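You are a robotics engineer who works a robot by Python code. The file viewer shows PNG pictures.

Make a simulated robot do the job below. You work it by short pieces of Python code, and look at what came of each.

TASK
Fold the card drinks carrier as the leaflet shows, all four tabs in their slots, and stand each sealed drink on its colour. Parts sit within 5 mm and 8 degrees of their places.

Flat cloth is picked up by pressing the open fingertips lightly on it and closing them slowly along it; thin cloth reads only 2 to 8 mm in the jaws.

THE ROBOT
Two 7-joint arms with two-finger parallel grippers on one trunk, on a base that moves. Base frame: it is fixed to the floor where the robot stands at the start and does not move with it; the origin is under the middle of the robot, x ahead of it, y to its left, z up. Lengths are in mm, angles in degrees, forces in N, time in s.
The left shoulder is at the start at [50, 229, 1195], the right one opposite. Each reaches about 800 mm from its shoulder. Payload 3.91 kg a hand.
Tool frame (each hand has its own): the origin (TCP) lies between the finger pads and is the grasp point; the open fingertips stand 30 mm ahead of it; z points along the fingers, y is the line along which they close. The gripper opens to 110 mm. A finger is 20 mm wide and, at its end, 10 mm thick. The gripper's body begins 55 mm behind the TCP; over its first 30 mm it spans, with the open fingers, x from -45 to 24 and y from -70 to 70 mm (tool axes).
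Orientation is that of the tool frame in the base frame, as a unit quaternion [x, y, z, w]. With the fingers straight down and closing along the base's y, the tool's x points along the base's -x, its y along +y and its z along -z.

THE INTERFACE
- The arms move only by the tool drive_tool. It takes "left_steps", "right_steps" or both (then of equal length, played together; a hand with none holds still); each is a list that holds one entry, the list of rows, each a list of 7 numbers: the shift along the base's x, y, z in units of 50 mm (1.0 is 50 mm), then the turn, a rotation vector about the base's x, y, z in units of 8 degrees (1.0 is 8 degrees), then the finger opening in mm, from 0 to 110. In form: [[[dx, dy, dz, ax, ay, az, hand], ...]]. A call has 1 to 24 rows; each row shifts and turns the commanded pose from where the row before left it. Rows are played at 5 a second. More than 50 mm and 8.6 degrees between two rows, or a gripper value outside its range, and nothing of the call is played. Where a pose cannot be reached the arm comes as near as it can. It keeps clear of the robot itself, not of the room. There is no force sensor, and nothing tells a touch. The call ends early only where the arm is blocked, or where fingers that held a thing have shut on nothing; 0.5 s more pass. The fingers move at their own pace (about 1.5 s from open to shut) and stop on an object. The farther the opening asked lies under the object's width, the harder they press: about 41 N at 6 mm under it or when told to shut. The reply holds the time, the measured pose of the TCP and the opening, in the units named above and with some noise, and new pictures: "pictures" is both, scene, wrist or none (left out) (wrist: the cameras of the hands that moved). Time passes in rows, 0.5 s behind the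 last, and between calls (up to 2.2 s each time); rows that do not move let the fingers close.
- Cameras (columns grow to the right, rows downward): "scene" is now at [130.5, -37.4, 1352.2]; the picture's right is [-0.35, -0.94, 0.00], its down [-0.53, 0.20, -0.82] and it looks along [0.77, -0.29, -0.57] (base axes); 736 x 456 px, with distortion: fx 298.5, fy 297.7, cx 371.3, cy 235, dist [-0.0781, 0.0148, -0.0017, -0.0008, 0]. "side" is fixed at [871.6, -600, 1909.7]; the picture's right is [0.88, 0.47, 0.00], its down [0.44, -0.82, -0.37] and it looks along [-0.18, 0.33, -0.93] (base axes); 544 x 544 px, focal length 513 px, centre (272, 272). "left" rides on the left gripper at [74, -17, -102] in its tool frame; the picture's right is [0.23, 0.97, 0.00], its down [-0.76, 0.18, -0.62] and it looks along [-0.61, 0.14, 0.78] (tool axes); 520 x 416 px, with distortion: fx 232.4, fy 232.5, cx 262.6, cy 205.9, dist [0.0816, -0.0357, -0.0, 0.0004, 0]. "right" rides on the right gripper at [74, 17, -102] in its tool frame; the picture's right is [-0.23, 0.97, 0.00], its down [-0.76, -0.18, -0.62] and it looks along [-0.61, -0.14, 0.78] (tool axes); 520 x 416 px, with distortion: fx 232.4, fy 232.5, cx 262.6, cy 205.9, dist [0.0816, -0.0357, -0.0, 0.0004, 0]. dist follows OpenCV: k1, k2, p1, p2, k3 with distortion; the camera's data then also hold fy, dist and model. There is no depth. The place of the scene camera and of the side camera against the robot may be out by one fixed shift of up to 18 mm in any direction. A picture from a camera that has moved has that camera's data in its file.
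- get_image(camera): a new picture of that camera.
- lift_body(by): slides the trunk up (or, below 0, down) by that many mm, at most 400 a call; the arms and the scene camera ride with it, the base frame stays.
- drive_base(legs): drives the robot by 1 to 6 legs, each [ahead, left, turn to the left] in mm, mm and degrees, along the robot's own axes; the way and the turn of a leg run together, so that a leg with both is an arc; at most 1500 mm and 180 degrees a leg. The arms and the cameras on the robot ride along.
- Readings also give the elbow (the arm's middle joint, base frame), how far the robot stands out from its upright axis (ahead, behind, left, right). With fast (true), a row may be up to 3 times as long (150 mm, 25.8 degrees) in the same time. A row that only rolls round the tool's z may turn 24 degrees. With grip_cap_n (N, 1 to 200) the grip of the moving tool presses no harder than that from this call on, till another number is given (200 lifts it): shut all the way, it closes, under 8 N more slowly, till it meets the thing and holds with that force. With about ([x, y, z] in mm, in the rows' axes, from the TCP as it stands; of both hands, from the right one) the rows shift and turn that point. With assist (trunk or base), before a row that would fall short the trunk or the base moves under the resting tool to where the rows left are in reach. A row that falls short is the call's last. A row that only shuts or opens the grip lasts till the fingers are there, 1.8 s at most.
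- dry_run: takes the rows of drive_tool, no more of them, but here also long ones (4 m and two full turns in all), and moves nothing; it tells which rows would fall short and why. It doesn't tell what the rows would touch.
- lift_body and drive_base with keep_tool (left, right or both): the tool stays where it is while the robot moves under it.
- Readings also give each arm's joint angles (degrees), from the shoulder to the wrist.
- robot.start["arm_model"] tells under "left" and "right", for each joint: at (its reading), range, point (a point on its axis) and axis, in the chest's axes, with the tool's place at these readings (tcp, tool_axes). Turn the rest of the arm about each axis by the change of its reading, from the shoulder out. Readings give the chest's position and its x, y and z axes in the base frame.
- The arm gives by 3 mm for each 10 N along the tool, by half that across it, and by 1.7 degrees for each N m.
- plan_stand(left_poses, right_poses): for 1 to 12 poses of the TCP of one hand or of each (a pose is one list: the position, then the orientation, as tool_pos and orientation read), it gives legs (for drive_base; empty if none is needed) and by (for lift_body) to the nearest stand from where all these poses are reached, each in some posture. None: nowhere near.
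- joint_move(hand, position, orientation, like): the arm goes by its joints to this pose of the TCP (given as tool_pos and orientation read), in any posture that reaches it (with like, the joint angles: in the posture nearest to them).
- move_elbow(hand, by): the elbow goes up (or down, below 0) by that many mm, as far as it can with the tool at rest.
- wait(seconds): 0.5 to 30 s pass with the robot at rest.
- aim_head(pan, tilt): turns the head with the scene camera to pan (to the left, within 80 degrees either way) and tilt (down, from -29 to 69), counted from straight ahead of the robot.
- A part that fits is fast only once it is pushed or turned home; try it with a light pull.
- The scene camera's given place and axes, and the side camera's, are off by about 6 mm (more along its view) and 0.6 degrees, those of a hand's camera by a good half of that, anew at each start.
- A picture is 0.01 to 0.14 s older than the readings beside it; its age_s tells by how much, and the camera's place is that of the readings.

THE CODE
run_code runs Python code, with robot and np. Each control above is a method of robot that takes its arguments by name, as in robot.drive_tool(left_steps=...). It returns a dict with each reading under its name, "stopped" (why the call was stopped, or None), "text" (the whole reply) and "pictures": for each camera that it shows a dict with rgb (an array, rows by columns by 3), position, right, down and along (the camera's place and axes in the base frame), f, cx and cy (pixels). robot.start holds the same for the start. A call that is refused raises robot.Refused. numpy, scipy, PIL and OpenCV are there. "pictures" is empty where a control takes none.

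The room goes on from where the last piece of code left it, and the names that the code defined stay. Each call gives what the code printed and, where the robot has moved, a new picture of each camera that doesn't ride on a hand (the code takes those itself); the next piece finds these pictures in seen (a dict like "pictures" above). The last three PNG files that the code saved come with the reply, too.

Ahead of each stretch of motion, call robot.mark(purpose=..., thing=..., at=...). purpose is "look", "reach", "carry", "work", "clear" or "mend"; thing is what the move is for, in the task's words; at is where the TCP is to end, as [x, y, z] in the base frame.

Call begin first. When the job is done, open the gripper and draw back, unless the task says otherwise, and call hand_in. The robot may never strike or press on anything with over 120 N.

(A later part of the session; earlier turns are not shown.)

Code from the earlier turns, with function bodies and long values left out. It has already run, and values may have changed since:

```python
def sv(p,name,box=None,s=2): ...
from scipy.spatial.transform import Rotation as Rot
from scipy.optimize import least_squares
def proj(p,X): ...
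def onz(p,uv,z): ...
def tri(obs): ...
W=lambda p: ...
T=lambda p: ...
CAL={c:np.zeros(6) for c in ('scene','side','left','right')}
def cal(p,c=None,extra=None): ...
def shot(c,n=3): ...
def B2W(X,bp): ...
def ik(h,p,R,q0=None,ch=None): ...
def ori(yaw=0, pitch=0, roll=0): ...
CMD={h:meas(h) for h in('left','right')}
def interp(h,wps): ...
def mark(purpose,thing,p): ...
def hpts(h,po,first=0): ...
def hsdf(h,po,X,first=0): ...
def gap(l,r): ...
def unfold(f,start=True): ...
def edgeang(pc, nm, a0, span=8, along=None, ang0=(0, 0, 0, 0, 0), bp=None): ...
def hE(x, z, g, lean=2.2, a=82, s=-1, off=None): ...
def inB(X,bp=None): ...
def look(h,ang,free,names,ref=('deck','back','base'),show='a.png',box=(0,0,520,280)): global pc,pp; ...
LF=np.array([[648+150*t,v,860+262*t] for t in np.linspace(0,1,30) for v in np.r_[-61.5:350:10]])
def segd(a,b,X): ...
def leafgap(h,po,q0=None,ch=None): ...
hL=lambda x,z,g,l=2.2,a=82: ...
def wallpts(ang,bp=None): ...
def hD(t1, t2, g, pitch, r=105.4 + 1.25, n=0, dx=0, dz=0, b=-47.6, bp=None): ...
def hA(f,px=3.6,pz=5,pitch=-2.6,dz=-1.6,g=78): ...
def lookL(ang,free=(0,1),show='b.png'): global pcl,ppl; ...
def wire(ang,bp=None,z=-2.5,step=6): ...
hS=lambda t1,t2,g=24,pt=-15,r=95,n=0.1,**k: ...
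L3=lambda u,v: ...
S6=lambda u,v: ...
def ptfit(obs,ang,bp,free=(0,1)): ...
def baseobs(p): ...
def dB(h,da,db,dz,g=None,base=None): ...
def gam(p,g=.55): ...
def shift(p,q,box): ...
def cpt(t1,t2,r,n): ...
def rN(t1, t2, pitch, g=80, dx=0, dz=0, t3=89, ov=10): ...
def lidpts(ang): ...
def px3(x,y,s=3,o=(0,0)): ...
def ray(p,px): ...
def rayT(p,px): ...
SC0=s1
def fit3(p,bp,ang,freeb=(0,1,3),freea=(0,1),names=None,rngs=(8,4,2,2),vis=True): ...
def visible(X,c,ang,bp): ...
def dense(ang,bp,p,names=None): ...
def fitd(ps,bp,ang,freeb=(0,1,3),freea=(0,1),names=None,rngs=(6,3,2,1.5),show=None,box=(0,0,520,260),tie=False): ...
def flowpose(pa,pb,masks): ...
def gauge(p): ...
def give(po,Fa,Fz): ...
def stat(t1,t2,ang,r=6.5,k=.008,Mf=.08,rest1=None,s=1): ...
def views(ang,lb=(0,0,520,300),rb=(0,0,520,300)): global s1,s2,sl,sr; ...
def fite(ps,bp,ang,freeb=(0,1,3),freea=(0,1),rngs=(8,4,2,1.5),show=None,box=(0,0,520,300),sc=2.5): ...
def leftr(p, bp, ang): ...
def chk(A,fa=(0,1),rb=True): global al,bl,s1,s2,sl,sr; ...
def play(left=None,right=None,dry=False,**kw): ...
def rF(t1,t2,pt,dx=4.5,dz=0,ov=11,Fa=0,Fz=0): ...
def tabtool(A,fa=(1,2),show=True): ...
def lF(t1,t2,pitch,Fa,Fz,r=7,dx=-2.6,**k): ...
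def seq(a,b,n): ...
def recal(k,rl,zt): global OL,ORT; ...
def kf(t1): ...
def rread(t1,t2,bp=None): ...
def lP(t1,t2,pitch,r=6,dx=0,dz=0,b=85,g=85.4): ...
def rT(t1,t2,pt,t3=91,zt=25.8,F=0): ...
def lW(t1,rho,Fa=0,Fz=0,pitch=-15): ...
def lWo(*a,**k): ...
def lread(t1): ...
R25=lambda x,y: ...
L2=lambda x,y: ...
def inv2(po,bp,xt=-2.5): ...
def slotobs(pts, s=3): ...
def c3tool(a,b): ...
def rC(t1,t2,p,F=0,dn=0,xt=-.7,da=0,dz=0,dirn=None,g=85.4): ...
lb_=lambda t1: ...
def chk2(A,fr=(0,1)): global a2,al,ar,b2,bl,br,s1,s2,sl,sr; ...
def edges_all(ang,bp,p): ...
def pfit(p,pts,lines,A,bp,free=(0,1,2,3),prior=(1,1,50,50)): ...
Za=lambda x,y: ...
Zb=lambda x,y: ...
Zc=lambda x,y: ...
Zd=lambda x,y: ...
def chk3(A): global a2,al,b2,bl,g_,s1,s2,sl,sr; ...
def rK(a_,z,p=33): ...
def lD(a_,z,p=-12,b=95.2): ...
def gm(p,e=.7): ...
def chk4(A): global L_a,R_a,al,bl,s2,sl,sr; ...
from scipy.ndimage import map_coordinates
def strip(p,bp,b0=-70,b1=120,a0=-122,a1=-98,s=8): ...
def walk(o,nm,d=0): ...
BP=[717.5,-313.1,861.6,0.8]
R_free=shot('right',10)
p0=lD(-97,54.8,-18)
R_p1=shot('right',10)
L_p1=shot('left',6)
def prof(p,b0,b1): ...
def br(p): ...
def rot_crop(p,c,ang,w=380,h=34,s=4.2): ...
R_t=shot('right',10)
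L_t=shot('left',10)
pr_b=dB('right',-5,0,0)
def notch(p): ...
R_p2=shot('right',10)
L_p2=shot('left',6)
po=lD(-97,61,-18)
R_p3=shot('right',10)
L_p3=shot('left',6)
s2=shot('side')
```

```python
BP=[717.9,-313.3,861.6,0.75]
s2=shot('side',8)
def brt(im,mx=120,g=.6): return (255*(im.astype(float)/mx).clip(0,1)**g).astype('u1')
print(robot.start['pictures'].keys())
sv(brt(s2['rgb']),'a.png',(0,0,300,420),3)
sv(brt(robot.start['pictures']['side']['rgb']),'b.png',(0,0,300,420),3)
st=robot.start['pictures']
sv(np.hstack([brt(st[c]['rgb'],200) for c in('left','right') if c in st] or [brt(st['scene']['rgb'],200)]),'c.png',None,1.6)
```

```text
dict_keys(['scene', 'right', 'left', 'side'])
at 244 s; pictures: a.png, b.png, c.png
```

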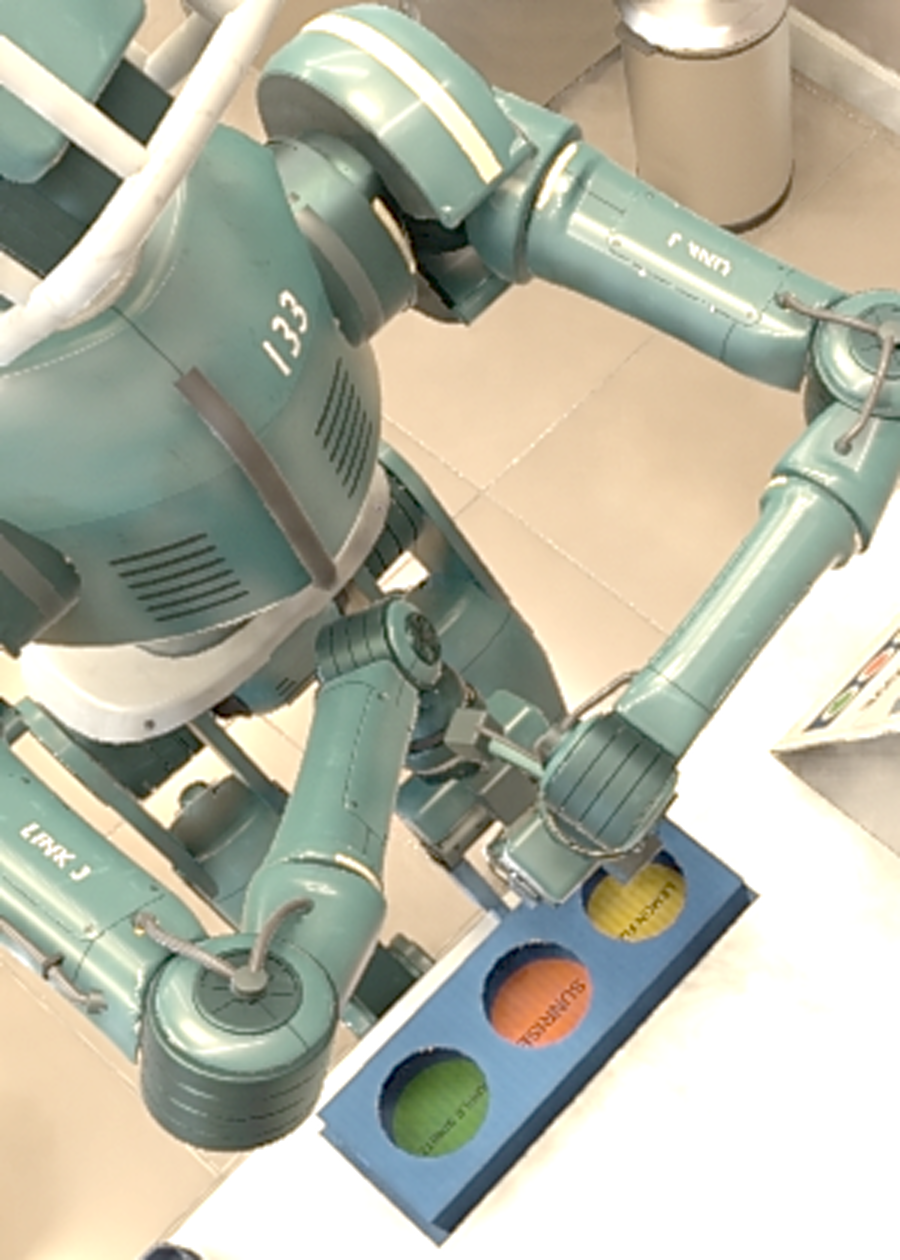

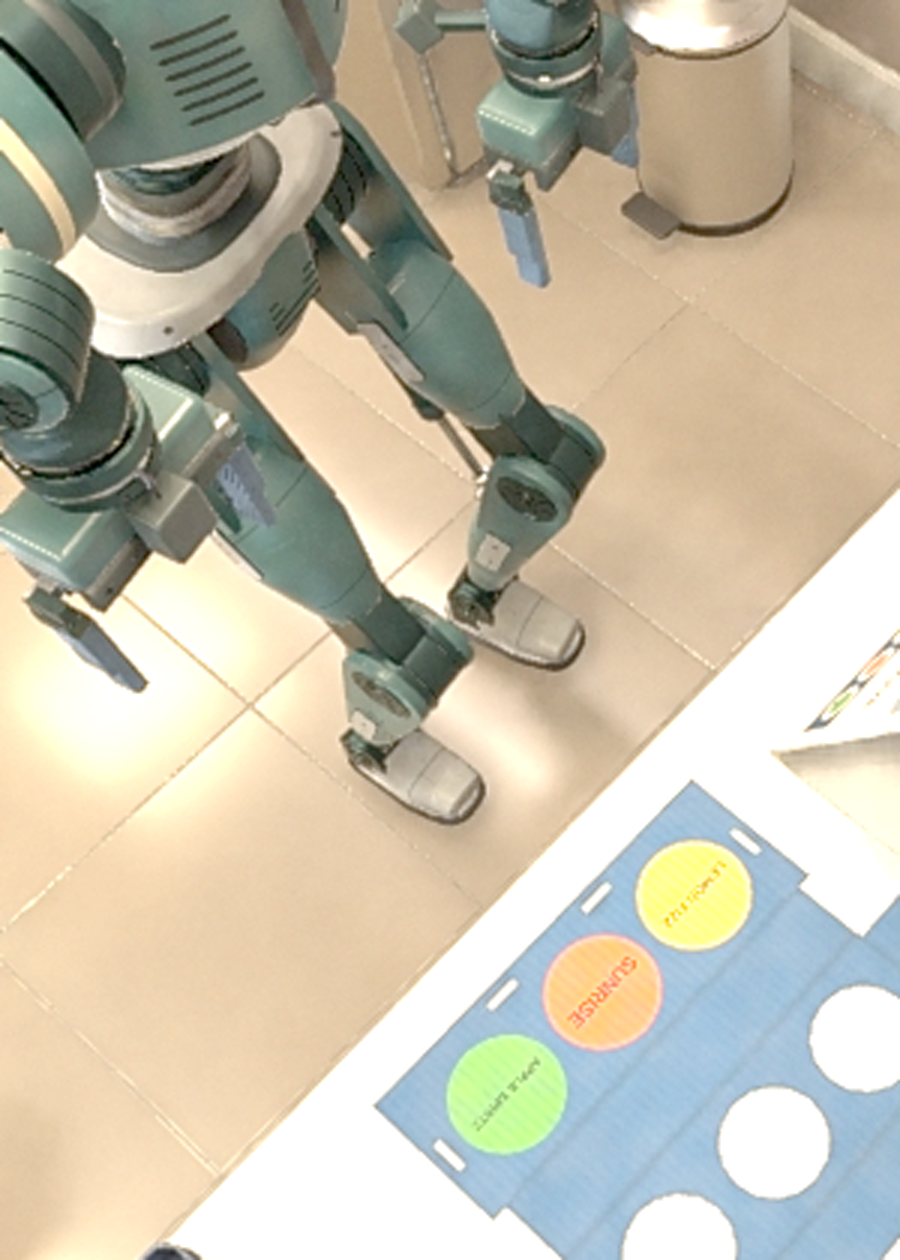

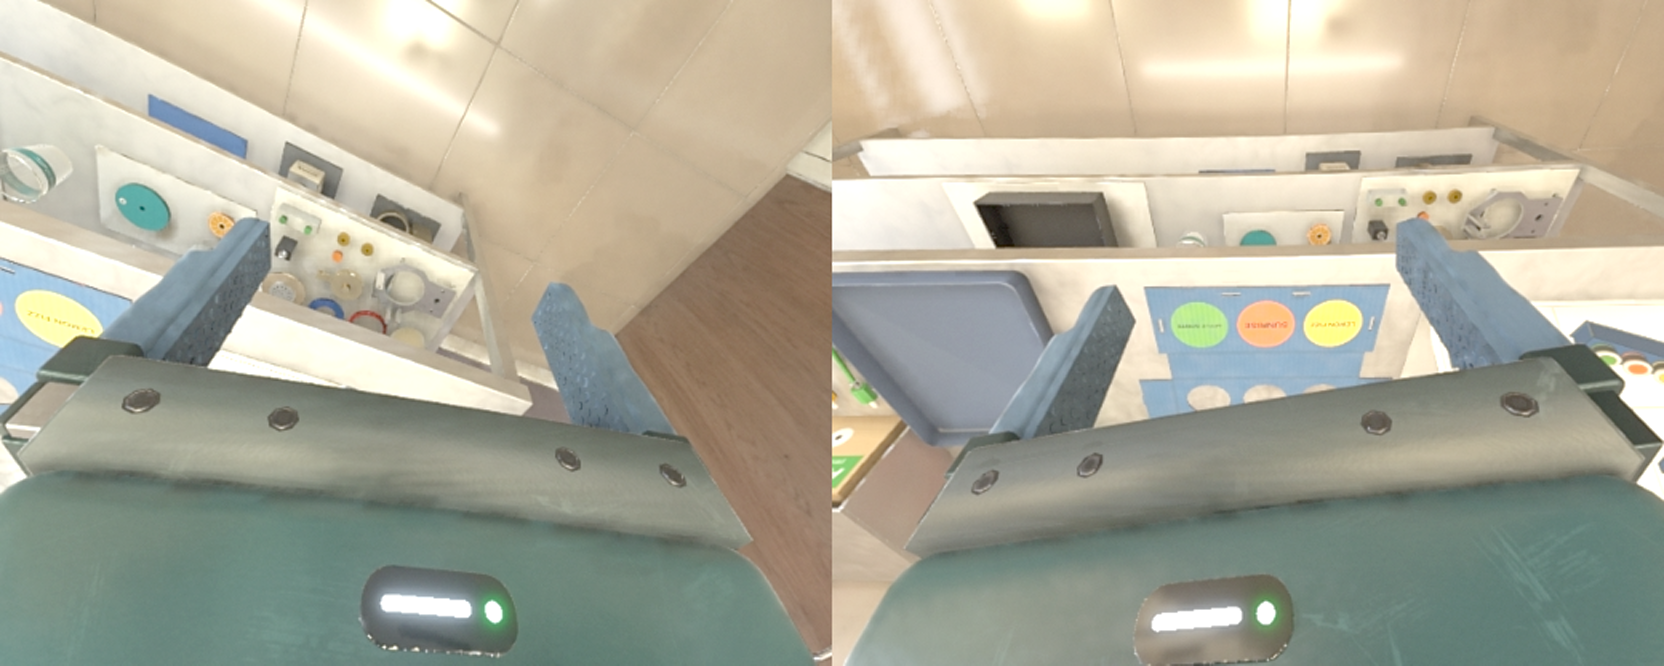

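```python
S0=dict(robot.start['pictures']['side']);S0['cam']='side'
for k in('position','right','down','along'): S0[k]=np.array(S0[k],float)
S0=cal(S0)
print(CAL)
for nm,q in(('toeL',(585,640)),('toeL2',(560,668)),('toeR',(483,790)),('toeR2',(450,824))):
    print(nm,onz(S0,(q[0]/3,q[1]/3),20))
for nm,q in(('kneeL',(605,455)),('kneeL2',(560,405)),('kneeR',(472,655)),('kneeR2',(432,705))):
    print(nm,[onz(S0,(q[0]/3,q[1]/3),z).round() for z in(380,430,480)])
```

```text
{'scene': array([ 4.3, -1. ,  2.8,  0.3, -0.5, -0.3]), 'side': array([-3.8,  5.2, -4.1, -0.1, -0. ,  0.2]), 'left': array([ 3. , -1.7,  0.3, -0.3, -0. , -0. ]), 'right': array([-0.3, -2.1,  0.6, -0.2, -0. ,  0.3])}
toeL [107.1 143.1  20. ]
toeL2 [99.2 89.7 20. ]
toeR [ 103.7 -113.9   20. ]
toeR2 [  91.5 -175.5   20. ]
kneeL [array([146., 223., 380.]), array([169., 196., 430.]), array([193., 169., 480.])]
kneeL2 [array([ 61., 259., 380.]), array([ 88., 231., 430.]), array([114., 203., 480.])]
kneeR [array([151., -75., 380.]), array([174., -92., 430.]), array([ 198., -110.,  480.])]
kneeR2 [array([ 145., -148.,  380.]), array([ 169., -163.,  430.]), array([ 193., -178.,  480.])]
at 244 s; pictures: none, as the robot has not moved
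```

```python
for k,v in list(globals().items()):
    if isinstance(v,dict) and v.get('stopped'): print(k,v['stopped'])
for k,v in list(globals().items()):
    if isinstance(v,dict) and 'rgb' in v: print(k,v.get('cam'),v['rgb'].shape,T(v['position']).round(),end='; ')
sv(s2,'a.png',(310,255,490,455),5.5)
sv(SC0,'b.png',None,2)
sv(robot.start['pictures']['scene'],'c.png',None,2)
```

```text
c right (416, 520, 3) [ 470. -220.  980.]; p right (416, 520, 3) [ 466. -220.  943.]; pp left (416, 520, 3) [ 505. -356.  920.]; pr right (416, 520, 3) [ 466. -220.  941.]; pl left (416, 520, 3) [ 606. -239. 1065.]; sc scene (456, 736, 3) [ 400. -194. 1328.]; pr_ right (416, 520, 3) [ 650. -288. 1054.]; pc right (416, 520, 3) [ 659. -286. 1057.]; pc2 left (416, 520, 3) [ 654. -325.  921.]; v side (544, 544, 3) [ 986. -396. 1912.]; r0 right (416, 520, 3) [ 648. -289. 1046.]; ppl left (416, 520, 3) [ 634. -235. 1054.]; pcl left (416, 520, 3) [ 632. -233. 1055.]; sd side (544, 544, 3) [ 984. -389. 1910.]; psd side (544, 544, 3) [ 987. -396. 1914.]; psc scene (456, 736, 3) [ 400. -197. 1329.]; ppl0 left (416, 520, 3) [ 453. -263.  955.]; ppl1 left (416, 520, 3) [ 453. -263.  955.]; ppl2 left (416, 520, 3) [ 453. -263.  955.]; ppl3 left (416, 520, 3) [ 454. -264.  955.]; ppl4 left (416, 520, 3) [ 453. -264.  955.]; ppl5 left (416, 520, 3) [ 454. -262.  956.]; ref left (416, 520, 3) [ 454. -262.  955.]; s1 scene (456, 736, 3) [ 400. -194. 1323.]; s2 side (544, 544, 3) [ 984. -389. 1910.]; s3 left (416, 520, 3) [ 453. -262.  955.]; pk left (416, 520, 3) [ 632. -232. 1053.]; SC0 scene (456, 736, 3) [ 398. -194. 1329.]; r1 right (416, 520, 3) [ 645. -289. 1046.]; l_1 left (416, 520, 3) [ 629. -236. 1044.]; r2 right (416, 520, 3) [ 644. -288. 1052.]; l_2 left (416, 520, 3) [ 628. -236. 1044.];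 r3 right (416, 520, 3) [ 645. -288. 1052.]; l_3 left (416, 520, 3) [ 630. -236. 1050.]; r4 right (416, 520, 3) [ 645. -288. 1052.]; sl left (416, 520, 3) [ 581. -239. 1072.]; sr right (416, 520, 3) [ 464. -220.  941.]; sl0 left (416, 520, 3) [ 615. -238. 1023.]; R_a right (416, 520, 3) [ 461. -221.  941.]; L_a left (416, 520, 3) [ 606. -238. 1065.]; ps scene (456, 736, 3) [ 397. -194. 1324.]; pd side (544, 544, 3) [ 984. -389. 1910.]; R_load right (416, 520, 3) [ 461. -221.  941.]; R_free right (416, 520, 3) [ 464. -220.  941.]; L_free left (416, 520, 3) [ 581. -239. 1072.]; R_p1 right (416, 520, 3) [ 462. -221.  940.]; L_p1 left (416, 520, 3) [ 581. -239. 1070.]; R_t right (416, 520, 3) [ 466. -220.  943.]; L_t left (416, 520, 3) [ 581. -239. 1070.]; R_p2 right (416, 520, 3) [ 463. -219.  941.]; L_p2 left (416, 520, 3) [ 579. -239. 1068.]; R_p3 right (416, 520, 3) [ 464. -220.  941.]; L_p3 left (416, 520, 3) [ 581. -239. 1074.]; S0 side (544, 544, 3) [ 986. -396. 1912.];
at 244 s; pictures: a.png, b.png, c.png
```

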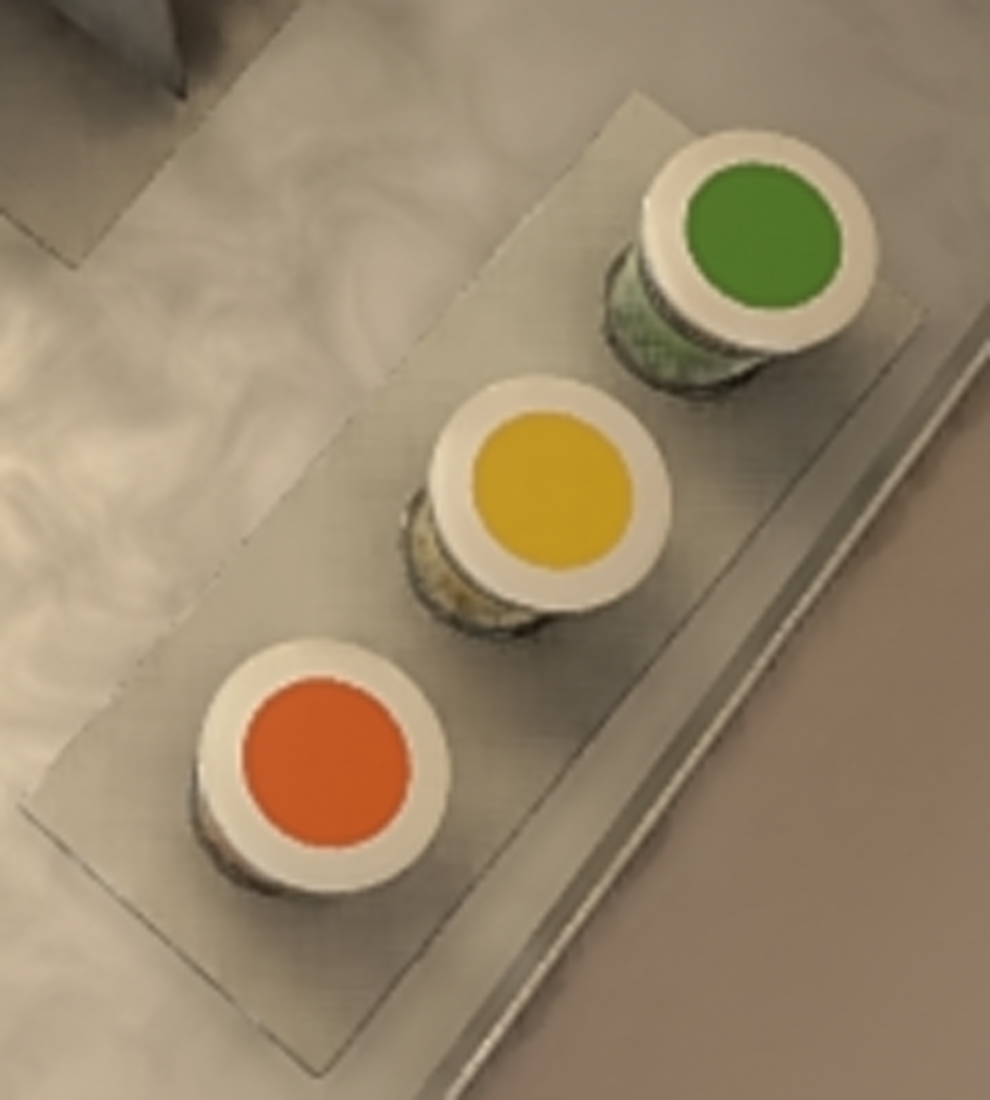

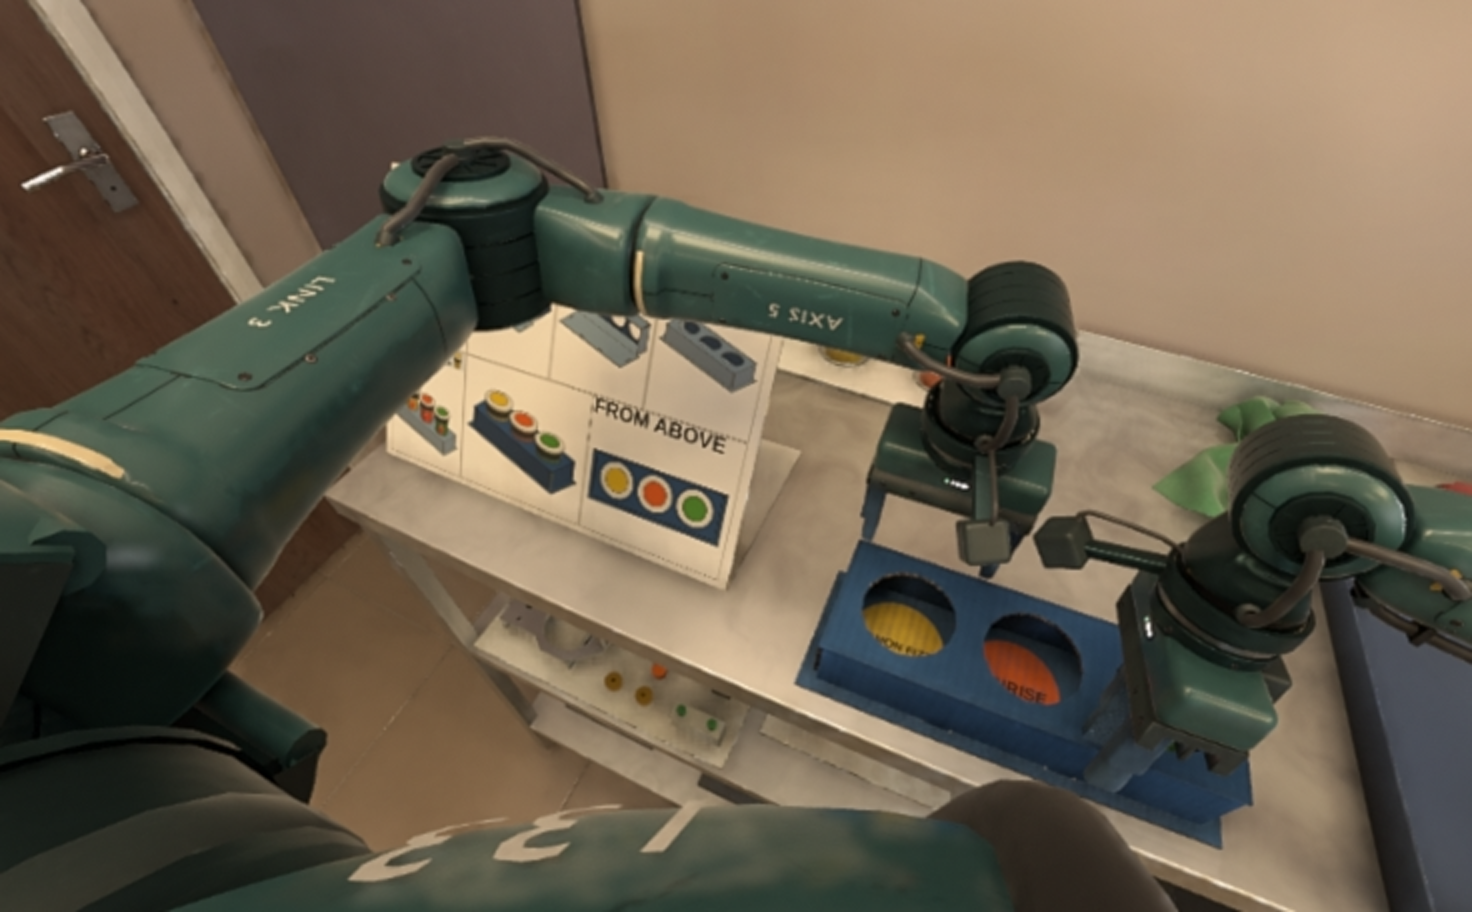

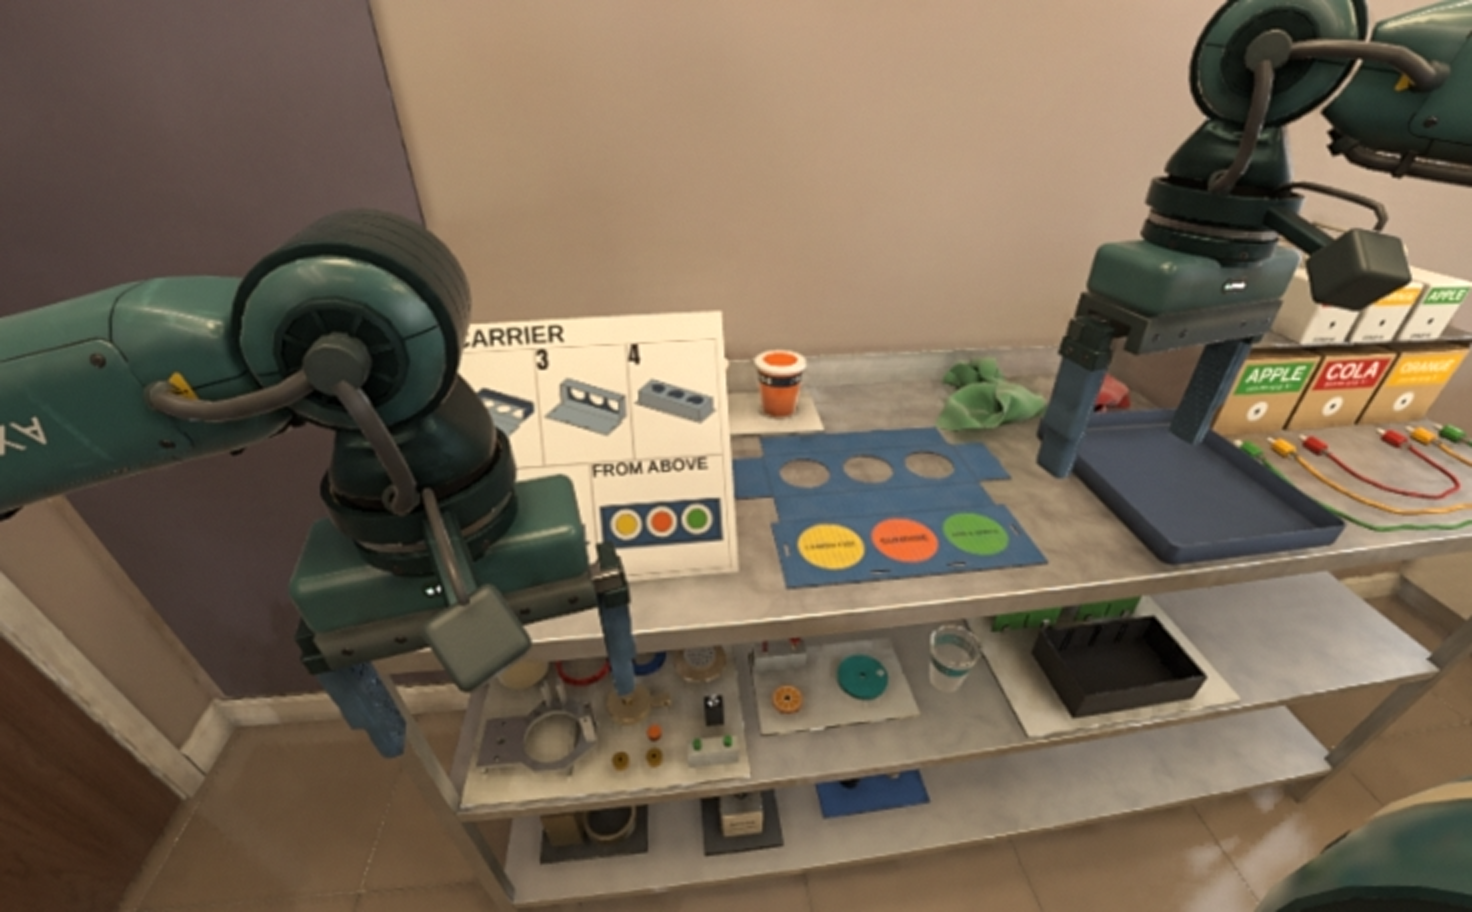

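```python
def oy(yaw,pitch=0,roll=0): return Rot.from_euler('z',yaw,degrees=True)*ori(0,pitch,roll)
wl=[((640,-212,1000),oy(8,-14),92,3),((670,-190,1030),oy(40,0),104,6),((670,-190,1030),oy(40,0),104,8)]
wr=[(CMD['right'][0]+[-3,0,2],CMD['right'][1],85.4,2),((578,-262,940),oy(2,24),88,4),((610,-390,985),oy(14,8),98,5),((625,-560,985),oy(32,18),110,6)]
PL,PR=interp('left',wl),interp('right',wr)
ql=qr=None
for l,r in zip(PL,PR):
    qr,e,el,w_=ik('right',r[0],r[1],qr);ql,e2,el2,w2=ik('left',l[0],l[1],ql)
    lid=np.vstack([lidpts([90,90,90,90,90]),T(wire([90,90,90,90,90]))])
    print(gap(l,r),'foreR-handL',round(segd(el,w_,hpts('left',l))),'lid',round(hsdf('right',r,lid).min()),e,qr.round(),el.round(),'|',e2,round(segd(el2,w2,LF)),round(hsdf('left',l,LF).min()))
play(left=PL,right=PR,dry=True)
```

```text
23.7 foreR-handL 50 lid 8 0.0 [  89.    3. -120.  130. -135.   92.  -42.] [ 654. -447. 1175.] | 0.0 141 117
30.9 foreR-handL 58 lid 9 0.0 [  89.    3. -120.  130. -134.   92.  -42.] [ 654. -446. 1175.] | 0.0 147 116
36.6 foreR-handL 65 lid 11 0.0 [  90.    5. -119.  131. -132.   90.  -44.] [ 654. -456. 1181.] | 0.0 151 115
46.2 foreR-handL 67 lid 12 0.0 [  92.    7. -117.  133. -129.   89.  -47.] [ 654. -470. 1191.] | 0.0 155 113
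43.5 foreR-handL 72 lid 12 0.0 [  94.   10. -114.  135. -125.   87.  -49.] [ 653. -488. 1202.] | 0.0 160 110
38.1 foreR-handL 80 lid 10 0.0 [  95.   14. -112.  136. -122.   86.  -52.] [ 651. -506. 1211.] | 0.0 163 107
29.3 foreR-handL 85 lid 13 0.0 [  98.   20. -111.  138. -118.   83.  -59.] [ 644. -536. 1223.] | 0.0 168 106
19.3 foreR-handL 87 lid 21 0.0 [ 100.   27. -110.  140. -113.   79.  -69.] [ 629. -576. 1234.] | 0.0 172 104
20.3 foreR-handL 89 lid 29 0.0 [ 103.   36. -110.  141. -108.   76.  -80.] [ 606. -620. 1241.] | 0.0 176 107
35.3 foreR-handL 101 lid 35 0.0 [ 105.   45. -111.  140. -103.   75.  -93.] [ 578. -659. 1243.] | 0.0 176 107
62.0 foreR-handL 122 lid 39 0.0 [ 106.   52. -111.  139.  -98.   75. -105.] [ 551. -688. 1240.] | 0.0 176 107
91.6 foreR-handL 156 lid 39 0.0 [ 107.   61. -113.  141. -100.   74. -114.] [ 515. -718. 1231.] | 0.0 176 107
128.3 foreR-handL 196 lid 41 0.0 [ 108.   72. -114.  141. -101.   74. -127.] [ 467. -746. 1218.] | 0.0 176 107
166.7 foreR-handL 236 lid 41 0.0 [ 109.   82. -115.  141. -101.   74. -141.] [ 418. -763. 1202.] | 0.0 176 107
201.5 foreR-handL 273 lid 43 0.0 [ 109.   90. -114.  139. -100.   73. -154.] [ 377. -771. 1189.] | 0.0 176 107
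227.5 foreR-handL 301 lid 49 0.0 [ 109.   95. -114.  137.  -99.   72. -164.] [ 349. -772. 1179.] | 0.0 176 107
239.1 foreR-handL 314 lid 54 0.0 [ 109.   98. -114.  136.  -98.   71. -171.] [ 335. -772. 1175.] | 0.0 176 107
every row is in reach
at 244 s; pictures: scene, side
```

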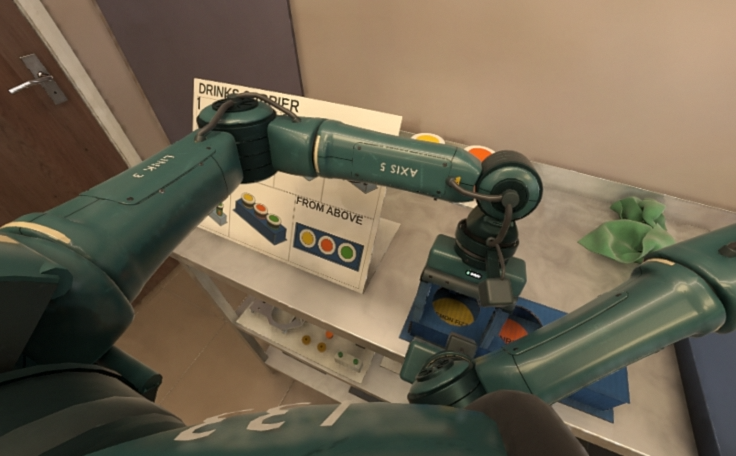

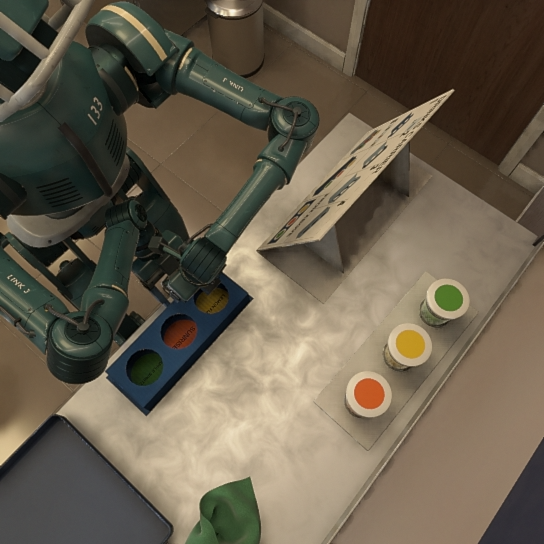

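```python
wl=[((655,-210,1000),oy(4,-14),92,3),((745,-190,1050),oy(35,0),104,7),((745,-190,1050),oy(75,0),108,7)]
wr=[(CMD['right'][0]+[-4,0,2],CMD['right'][1],85.4,2),((576,-262,940),oy(2,24),88,4),((616,-390,985),oy(10,8),98,5),((630,-570,985),oy(20,16),110,6)]
PL,PR=interp('left',wl),interp('right',wr)
ql=qr=None;o=[]
for l,r in zip(PL,PR):
    qr,e,el,w_=ik('right',r[0],r[1],qr);ql,e2,el2,w2=ik('left',l[0],l[1],ql)
    o.append([gap(l,r),segd(el,w_,hpts('left',l)),hsdf('right',r,lid).min(),segd(el2,w2,LF),hsdf('left',l,LF).min(),-qr[3],qr[6]])
o=np.array(o);print(o.min(0),o[1:].min(0))
assert o[1:,0].min()>25 and o[:,3].min()>90 and o[:,4].min()>40
mark('clear','folded carrier',PR[-1][0])
play(left=PL,right=PR)
R_e=shot('right',10);L_e=shot('left',6);ps=shot('scene',6)
sv(br(R_e),'a.png',None,2.5);sv(br(L_e),'b.png',None,2)
```

```text
[  25.4   52.5    7.9  140.2   74.2 -140.1 -157.4] [  38.    65.8   10.4  142.4   74.2 -140.1 -157.4]
left tcp [ 743.9 -189.1 1050.1] err [-1.1  0.9  0.1] rot [0.  0.2 0.2] g 105.3 q [ 96  18 -88  89 -84  93 -35] elb [ 619.   83. 1221.]
right tcp [ 629.5 -568.9  984.5] err [-0.5  1.1 -0.5] rot [-0.1 -0.   0.1] g 107.9 q [ 112   96 -116  135 -101   74 -158] elb [ 345. -771. 1176.]
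at 248 s; pictures: scene, side, a.png, b.png
```

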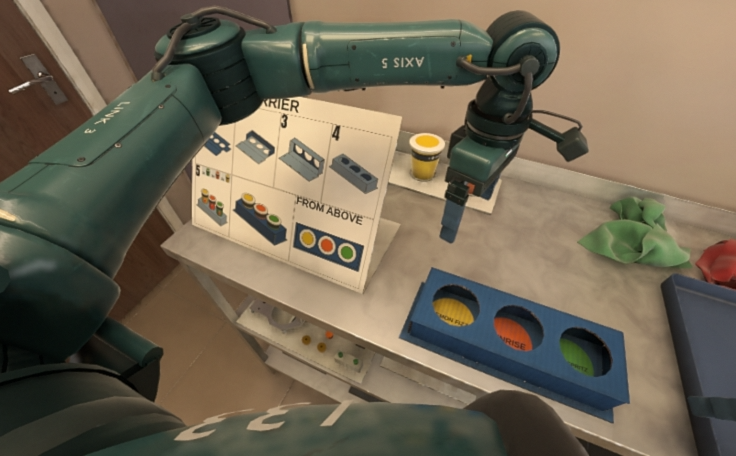

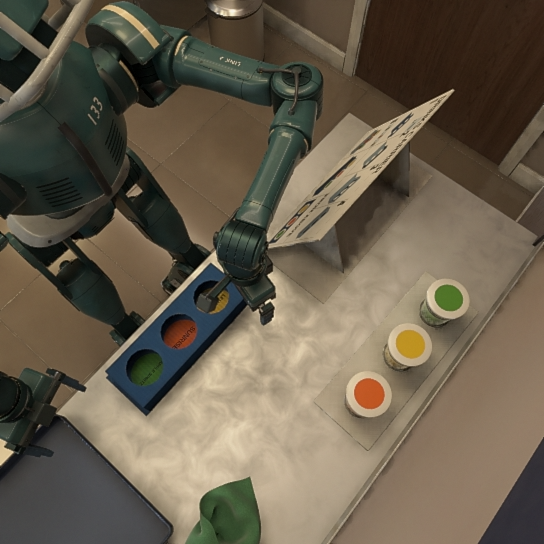

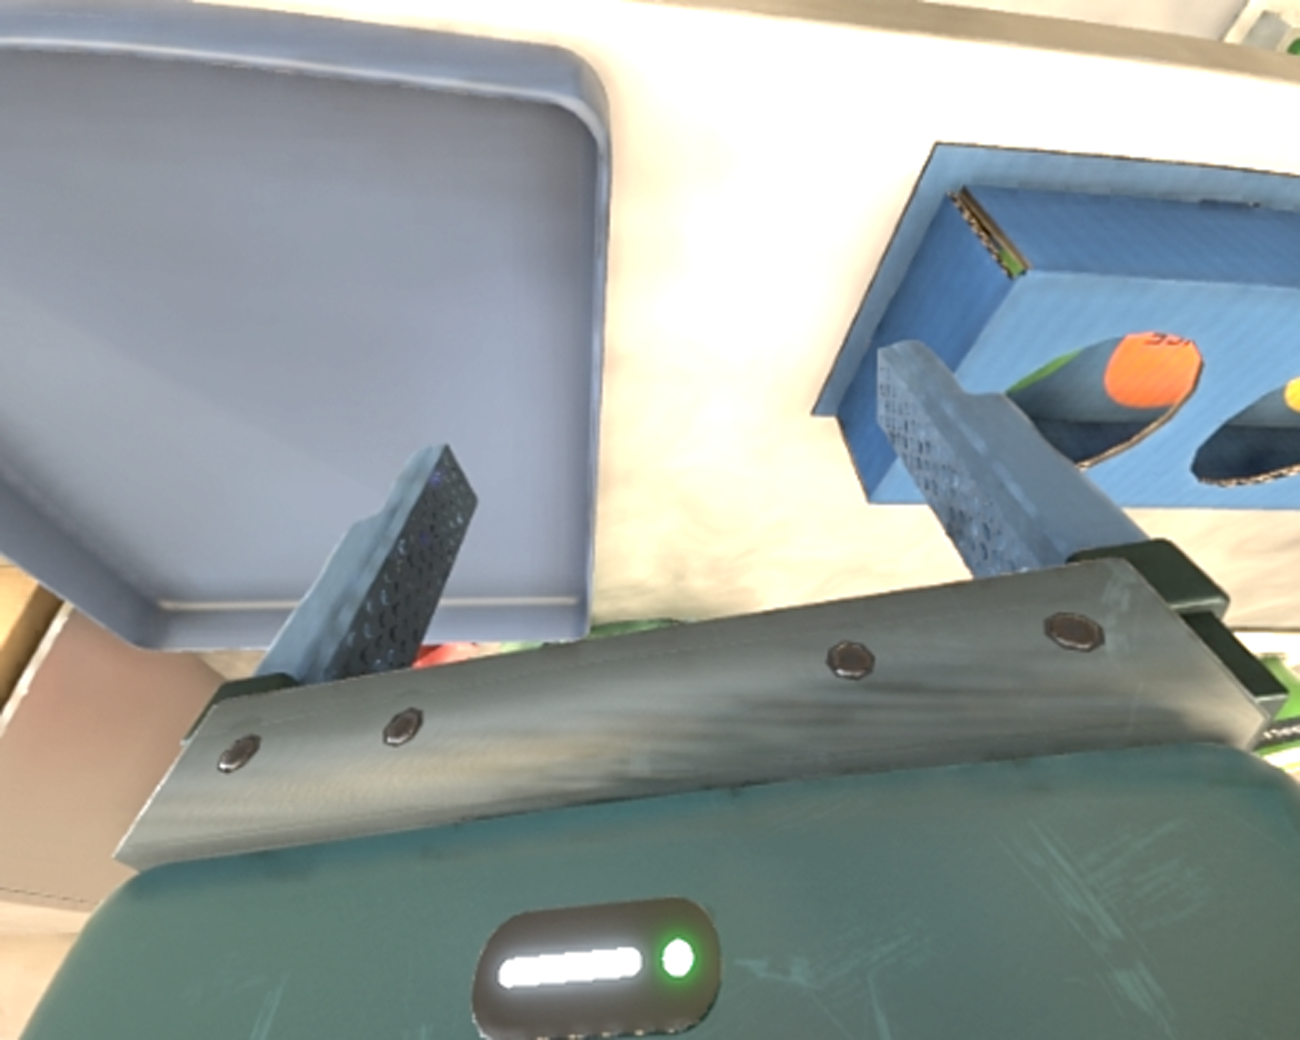

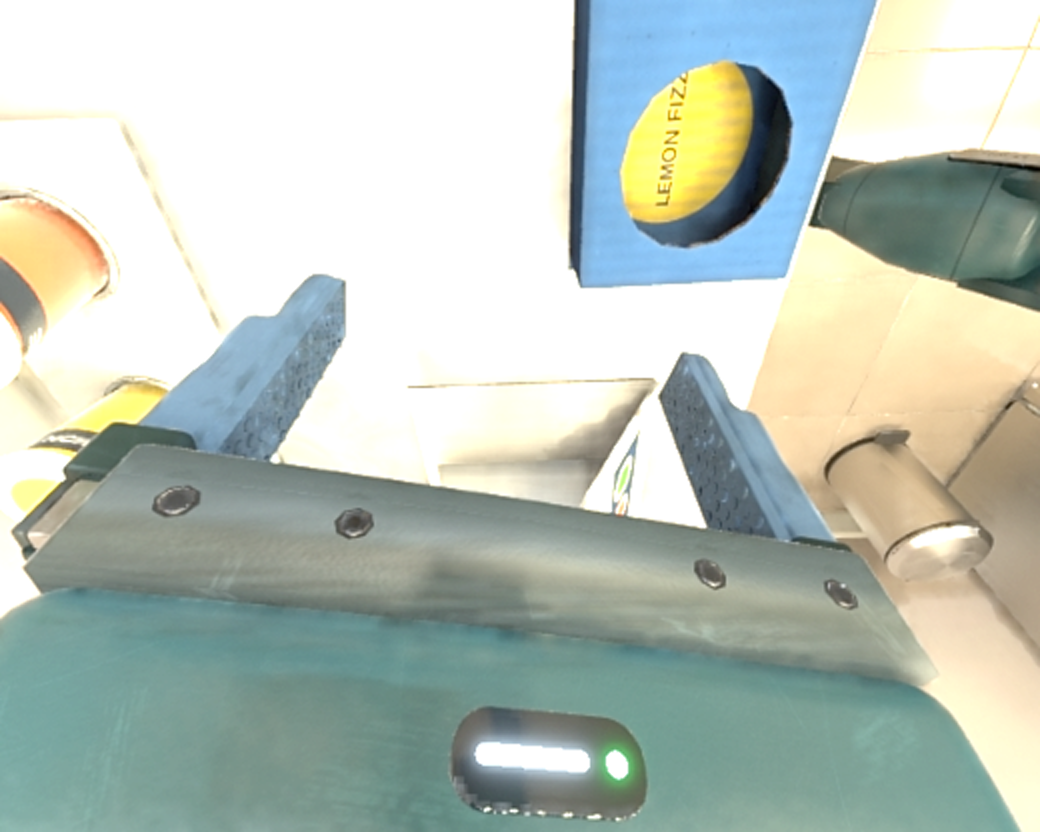

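```python
A90=[90,90,90,90,90]
bpr,ar=fite(cal(R_e),BP,A90,(0,1,2,3),(),rngs=(5,3,2,1.5))
q=dict(cal(R_e));q['rgb']=br(R_e)
sv(q,'a.png',(310,45,440,210),7)
def stripE(p,bp,s_,sc=10):
    aa=np.arange(-122,5,1/sc);bb=s_*np.arange(140,168,1/sc);X=np.array(np.meshgrid(bb,aa,[0],indexing='ij')).reshape(3,-1).T[:,[1,0,2]];qq=proj(p,B2W(X,bp))
    im=np.stack([map_coordinates(p['rgb'][...,k].astype(float),[qq[:,1],qq[:,0]],order=3).reshape(len(bb),-1) for k in range(3)],2).clip(0,255).astype('u1')
    for x in(151.4,162.1): im[int((x-140)*sc),::12]=(255,0,0)
    return im
sv(stripE(q,bpr,-1),'b.png',None,1)
sv(ps,'c.png',(395,115,465,195),10)
```

```text
['right'] bp [717.4, -312.75, 860.47, 0.94] ang [90.0, 90.0, 90.0] th 180.0 107 0.22
at 248 s; pictures: a.png, b.png, c.png
```

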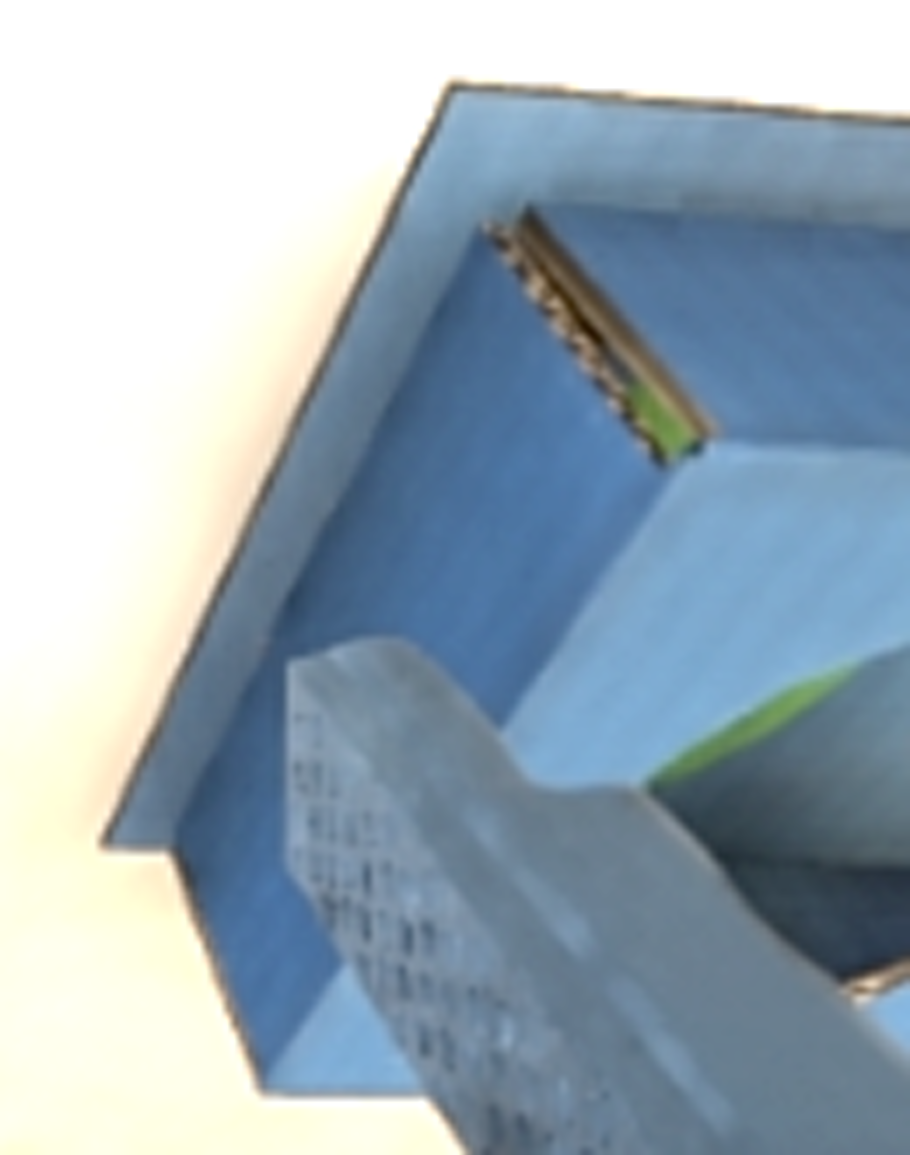

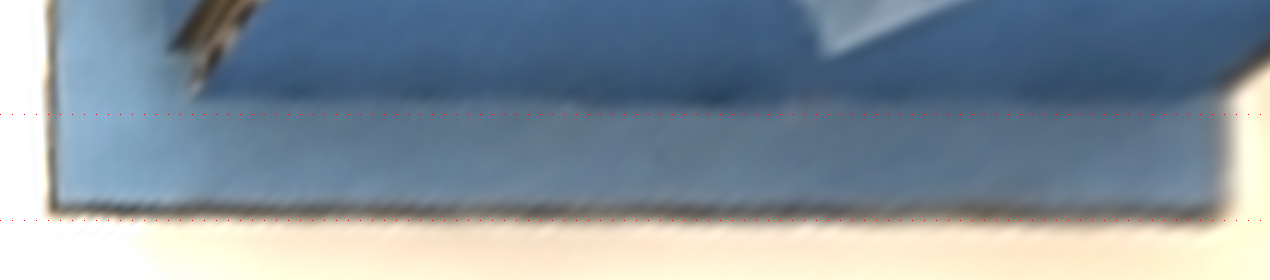

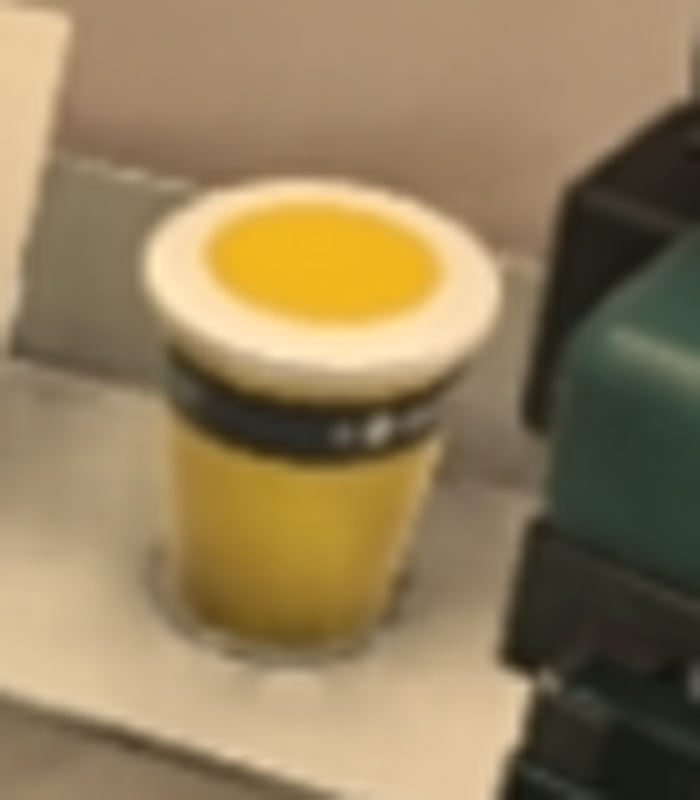

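```python
q=dict(cal(R_p3));q['rgb']=br(R_p3)
sv(np.vstack([stripE(q,BP,1),stripE({**cal(ps),'rgb':br(ps)},BP,1)]),'a.png',None,1)
from scipy import ndimage as ndi
def ring_fit(p,c,r,z,rg=3,free_z=False,n=72,th=12,show=False):
    # fit circle edge (centre c table frame, radius r, height z) in calibrated picture p
    c=np.array(c,float);t=np.linspace(0,2*np.pi,n,endpoint=False);U=np.c_[np.cos(t),np.sin(t),0*t];im=p['rgb'].astype(float)
    for it in range(3):
        X=np.r_[c,z]+r*U;q=proj(p,W(X));tg=np.roll(q,-1,0)-np.roll(q,1,0);nn=np.c_[tg[:,1],-tg[:,0]];nn/=np.linalg.norm(nn,axis=1)[:,None]
        s=np.arange(-rg,rg+.01,.1);P=q[:,None]+s[None,:,None]*nn[:,None]
        v=np.stack([map_coordinates(im[...,k],[P[...,1],P[...,0]],order=3,mode='nearest') for k in range(3)],2);g=np.linalg.norm(ndi.gaussian_filter1d(v,5,axis=1,order=1),axis=2)*10
        i=g.argmax(1);ok=(g.max(1)>th)&(i>2)&(i<len(s)-3);E=q+s[i][:,None]*nn
        def f(x): return ((proj(p,W(np.r_[x[:2],z]+x[2]*U))-E)*nn).sum(1)[ok]
        so=least_squares(f,np.r_[c,r],loss='cauchy',f_scale=.4 if it else 1.5);c=so.x[:2];r=so.x[2];rg=max(1.5,rg*.6)
    return c,r,int(ok.sum()),float(np.median(np.abs(so.fun)))
S=cal(shot('side',10));C=cal(ps)
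cu={}
for nm,px in(('orange',(369,393)),('yellow',(410,344)),('green',(449,298))):
    c=T(onz(S,px,958))[:2];c,r,n,e=ring_fit(S,c,28,958);c2,r2,n2,e2=ring_fit(S,c,42,956);print(nm,c,round(r,2),n,round(e,2),'| rim',c2,round(r2,2),n2,round(e2,2));cu[nm]=proj(S,W(np.r_[c,958]))[0]
c,r,n,e=ring_fit(C,T(onz(C,(427,141),958))[:2],28,958);print(c,r,n,e)
X,res=tri([(S,cu['yellow']),(C,proj(C,W(np.r_[c,958]))[0])]);print(T(X),res)
C0=dict(robot.start['pictures']['scene']);C0['cam']='scene'
for k in('position','right','down','along'): C0[k]=np.array(C0[k],float)
C0=cal(C0);c,r,n,e=ring_fit(C0,T(onz(C0,(390,179),958))[:2],28,958,rg=2);X,res=tri([(S,cu['orange']),(C0,proj(C0,W(np.r_[c,958]))[0])]);print(T(X),res,r)
```

```text
orange [1024.  -172.6] 27.74 72 0.09 | rim [1023.8 -172.9] 41.55 72 0.1
yellow [1027.2  -47.5] 27.64 72 0.09 | rim [1027.1  -47.8] 41.51 72 0.11
green [1030.4   77.6] 27.65 72 0.09 | rim [1030.2   76.7] 41.61 72 0.1
[1029.6  -46.8] 27.487961835535266 72 0.035811260555087765
[1027.1  -47.6  959.3] [0.3, 0.3]
[1023.6 -173.8  958.1] [1.2, 1.2] 26.812753659033167
at 248 s; pictures: a.png
```

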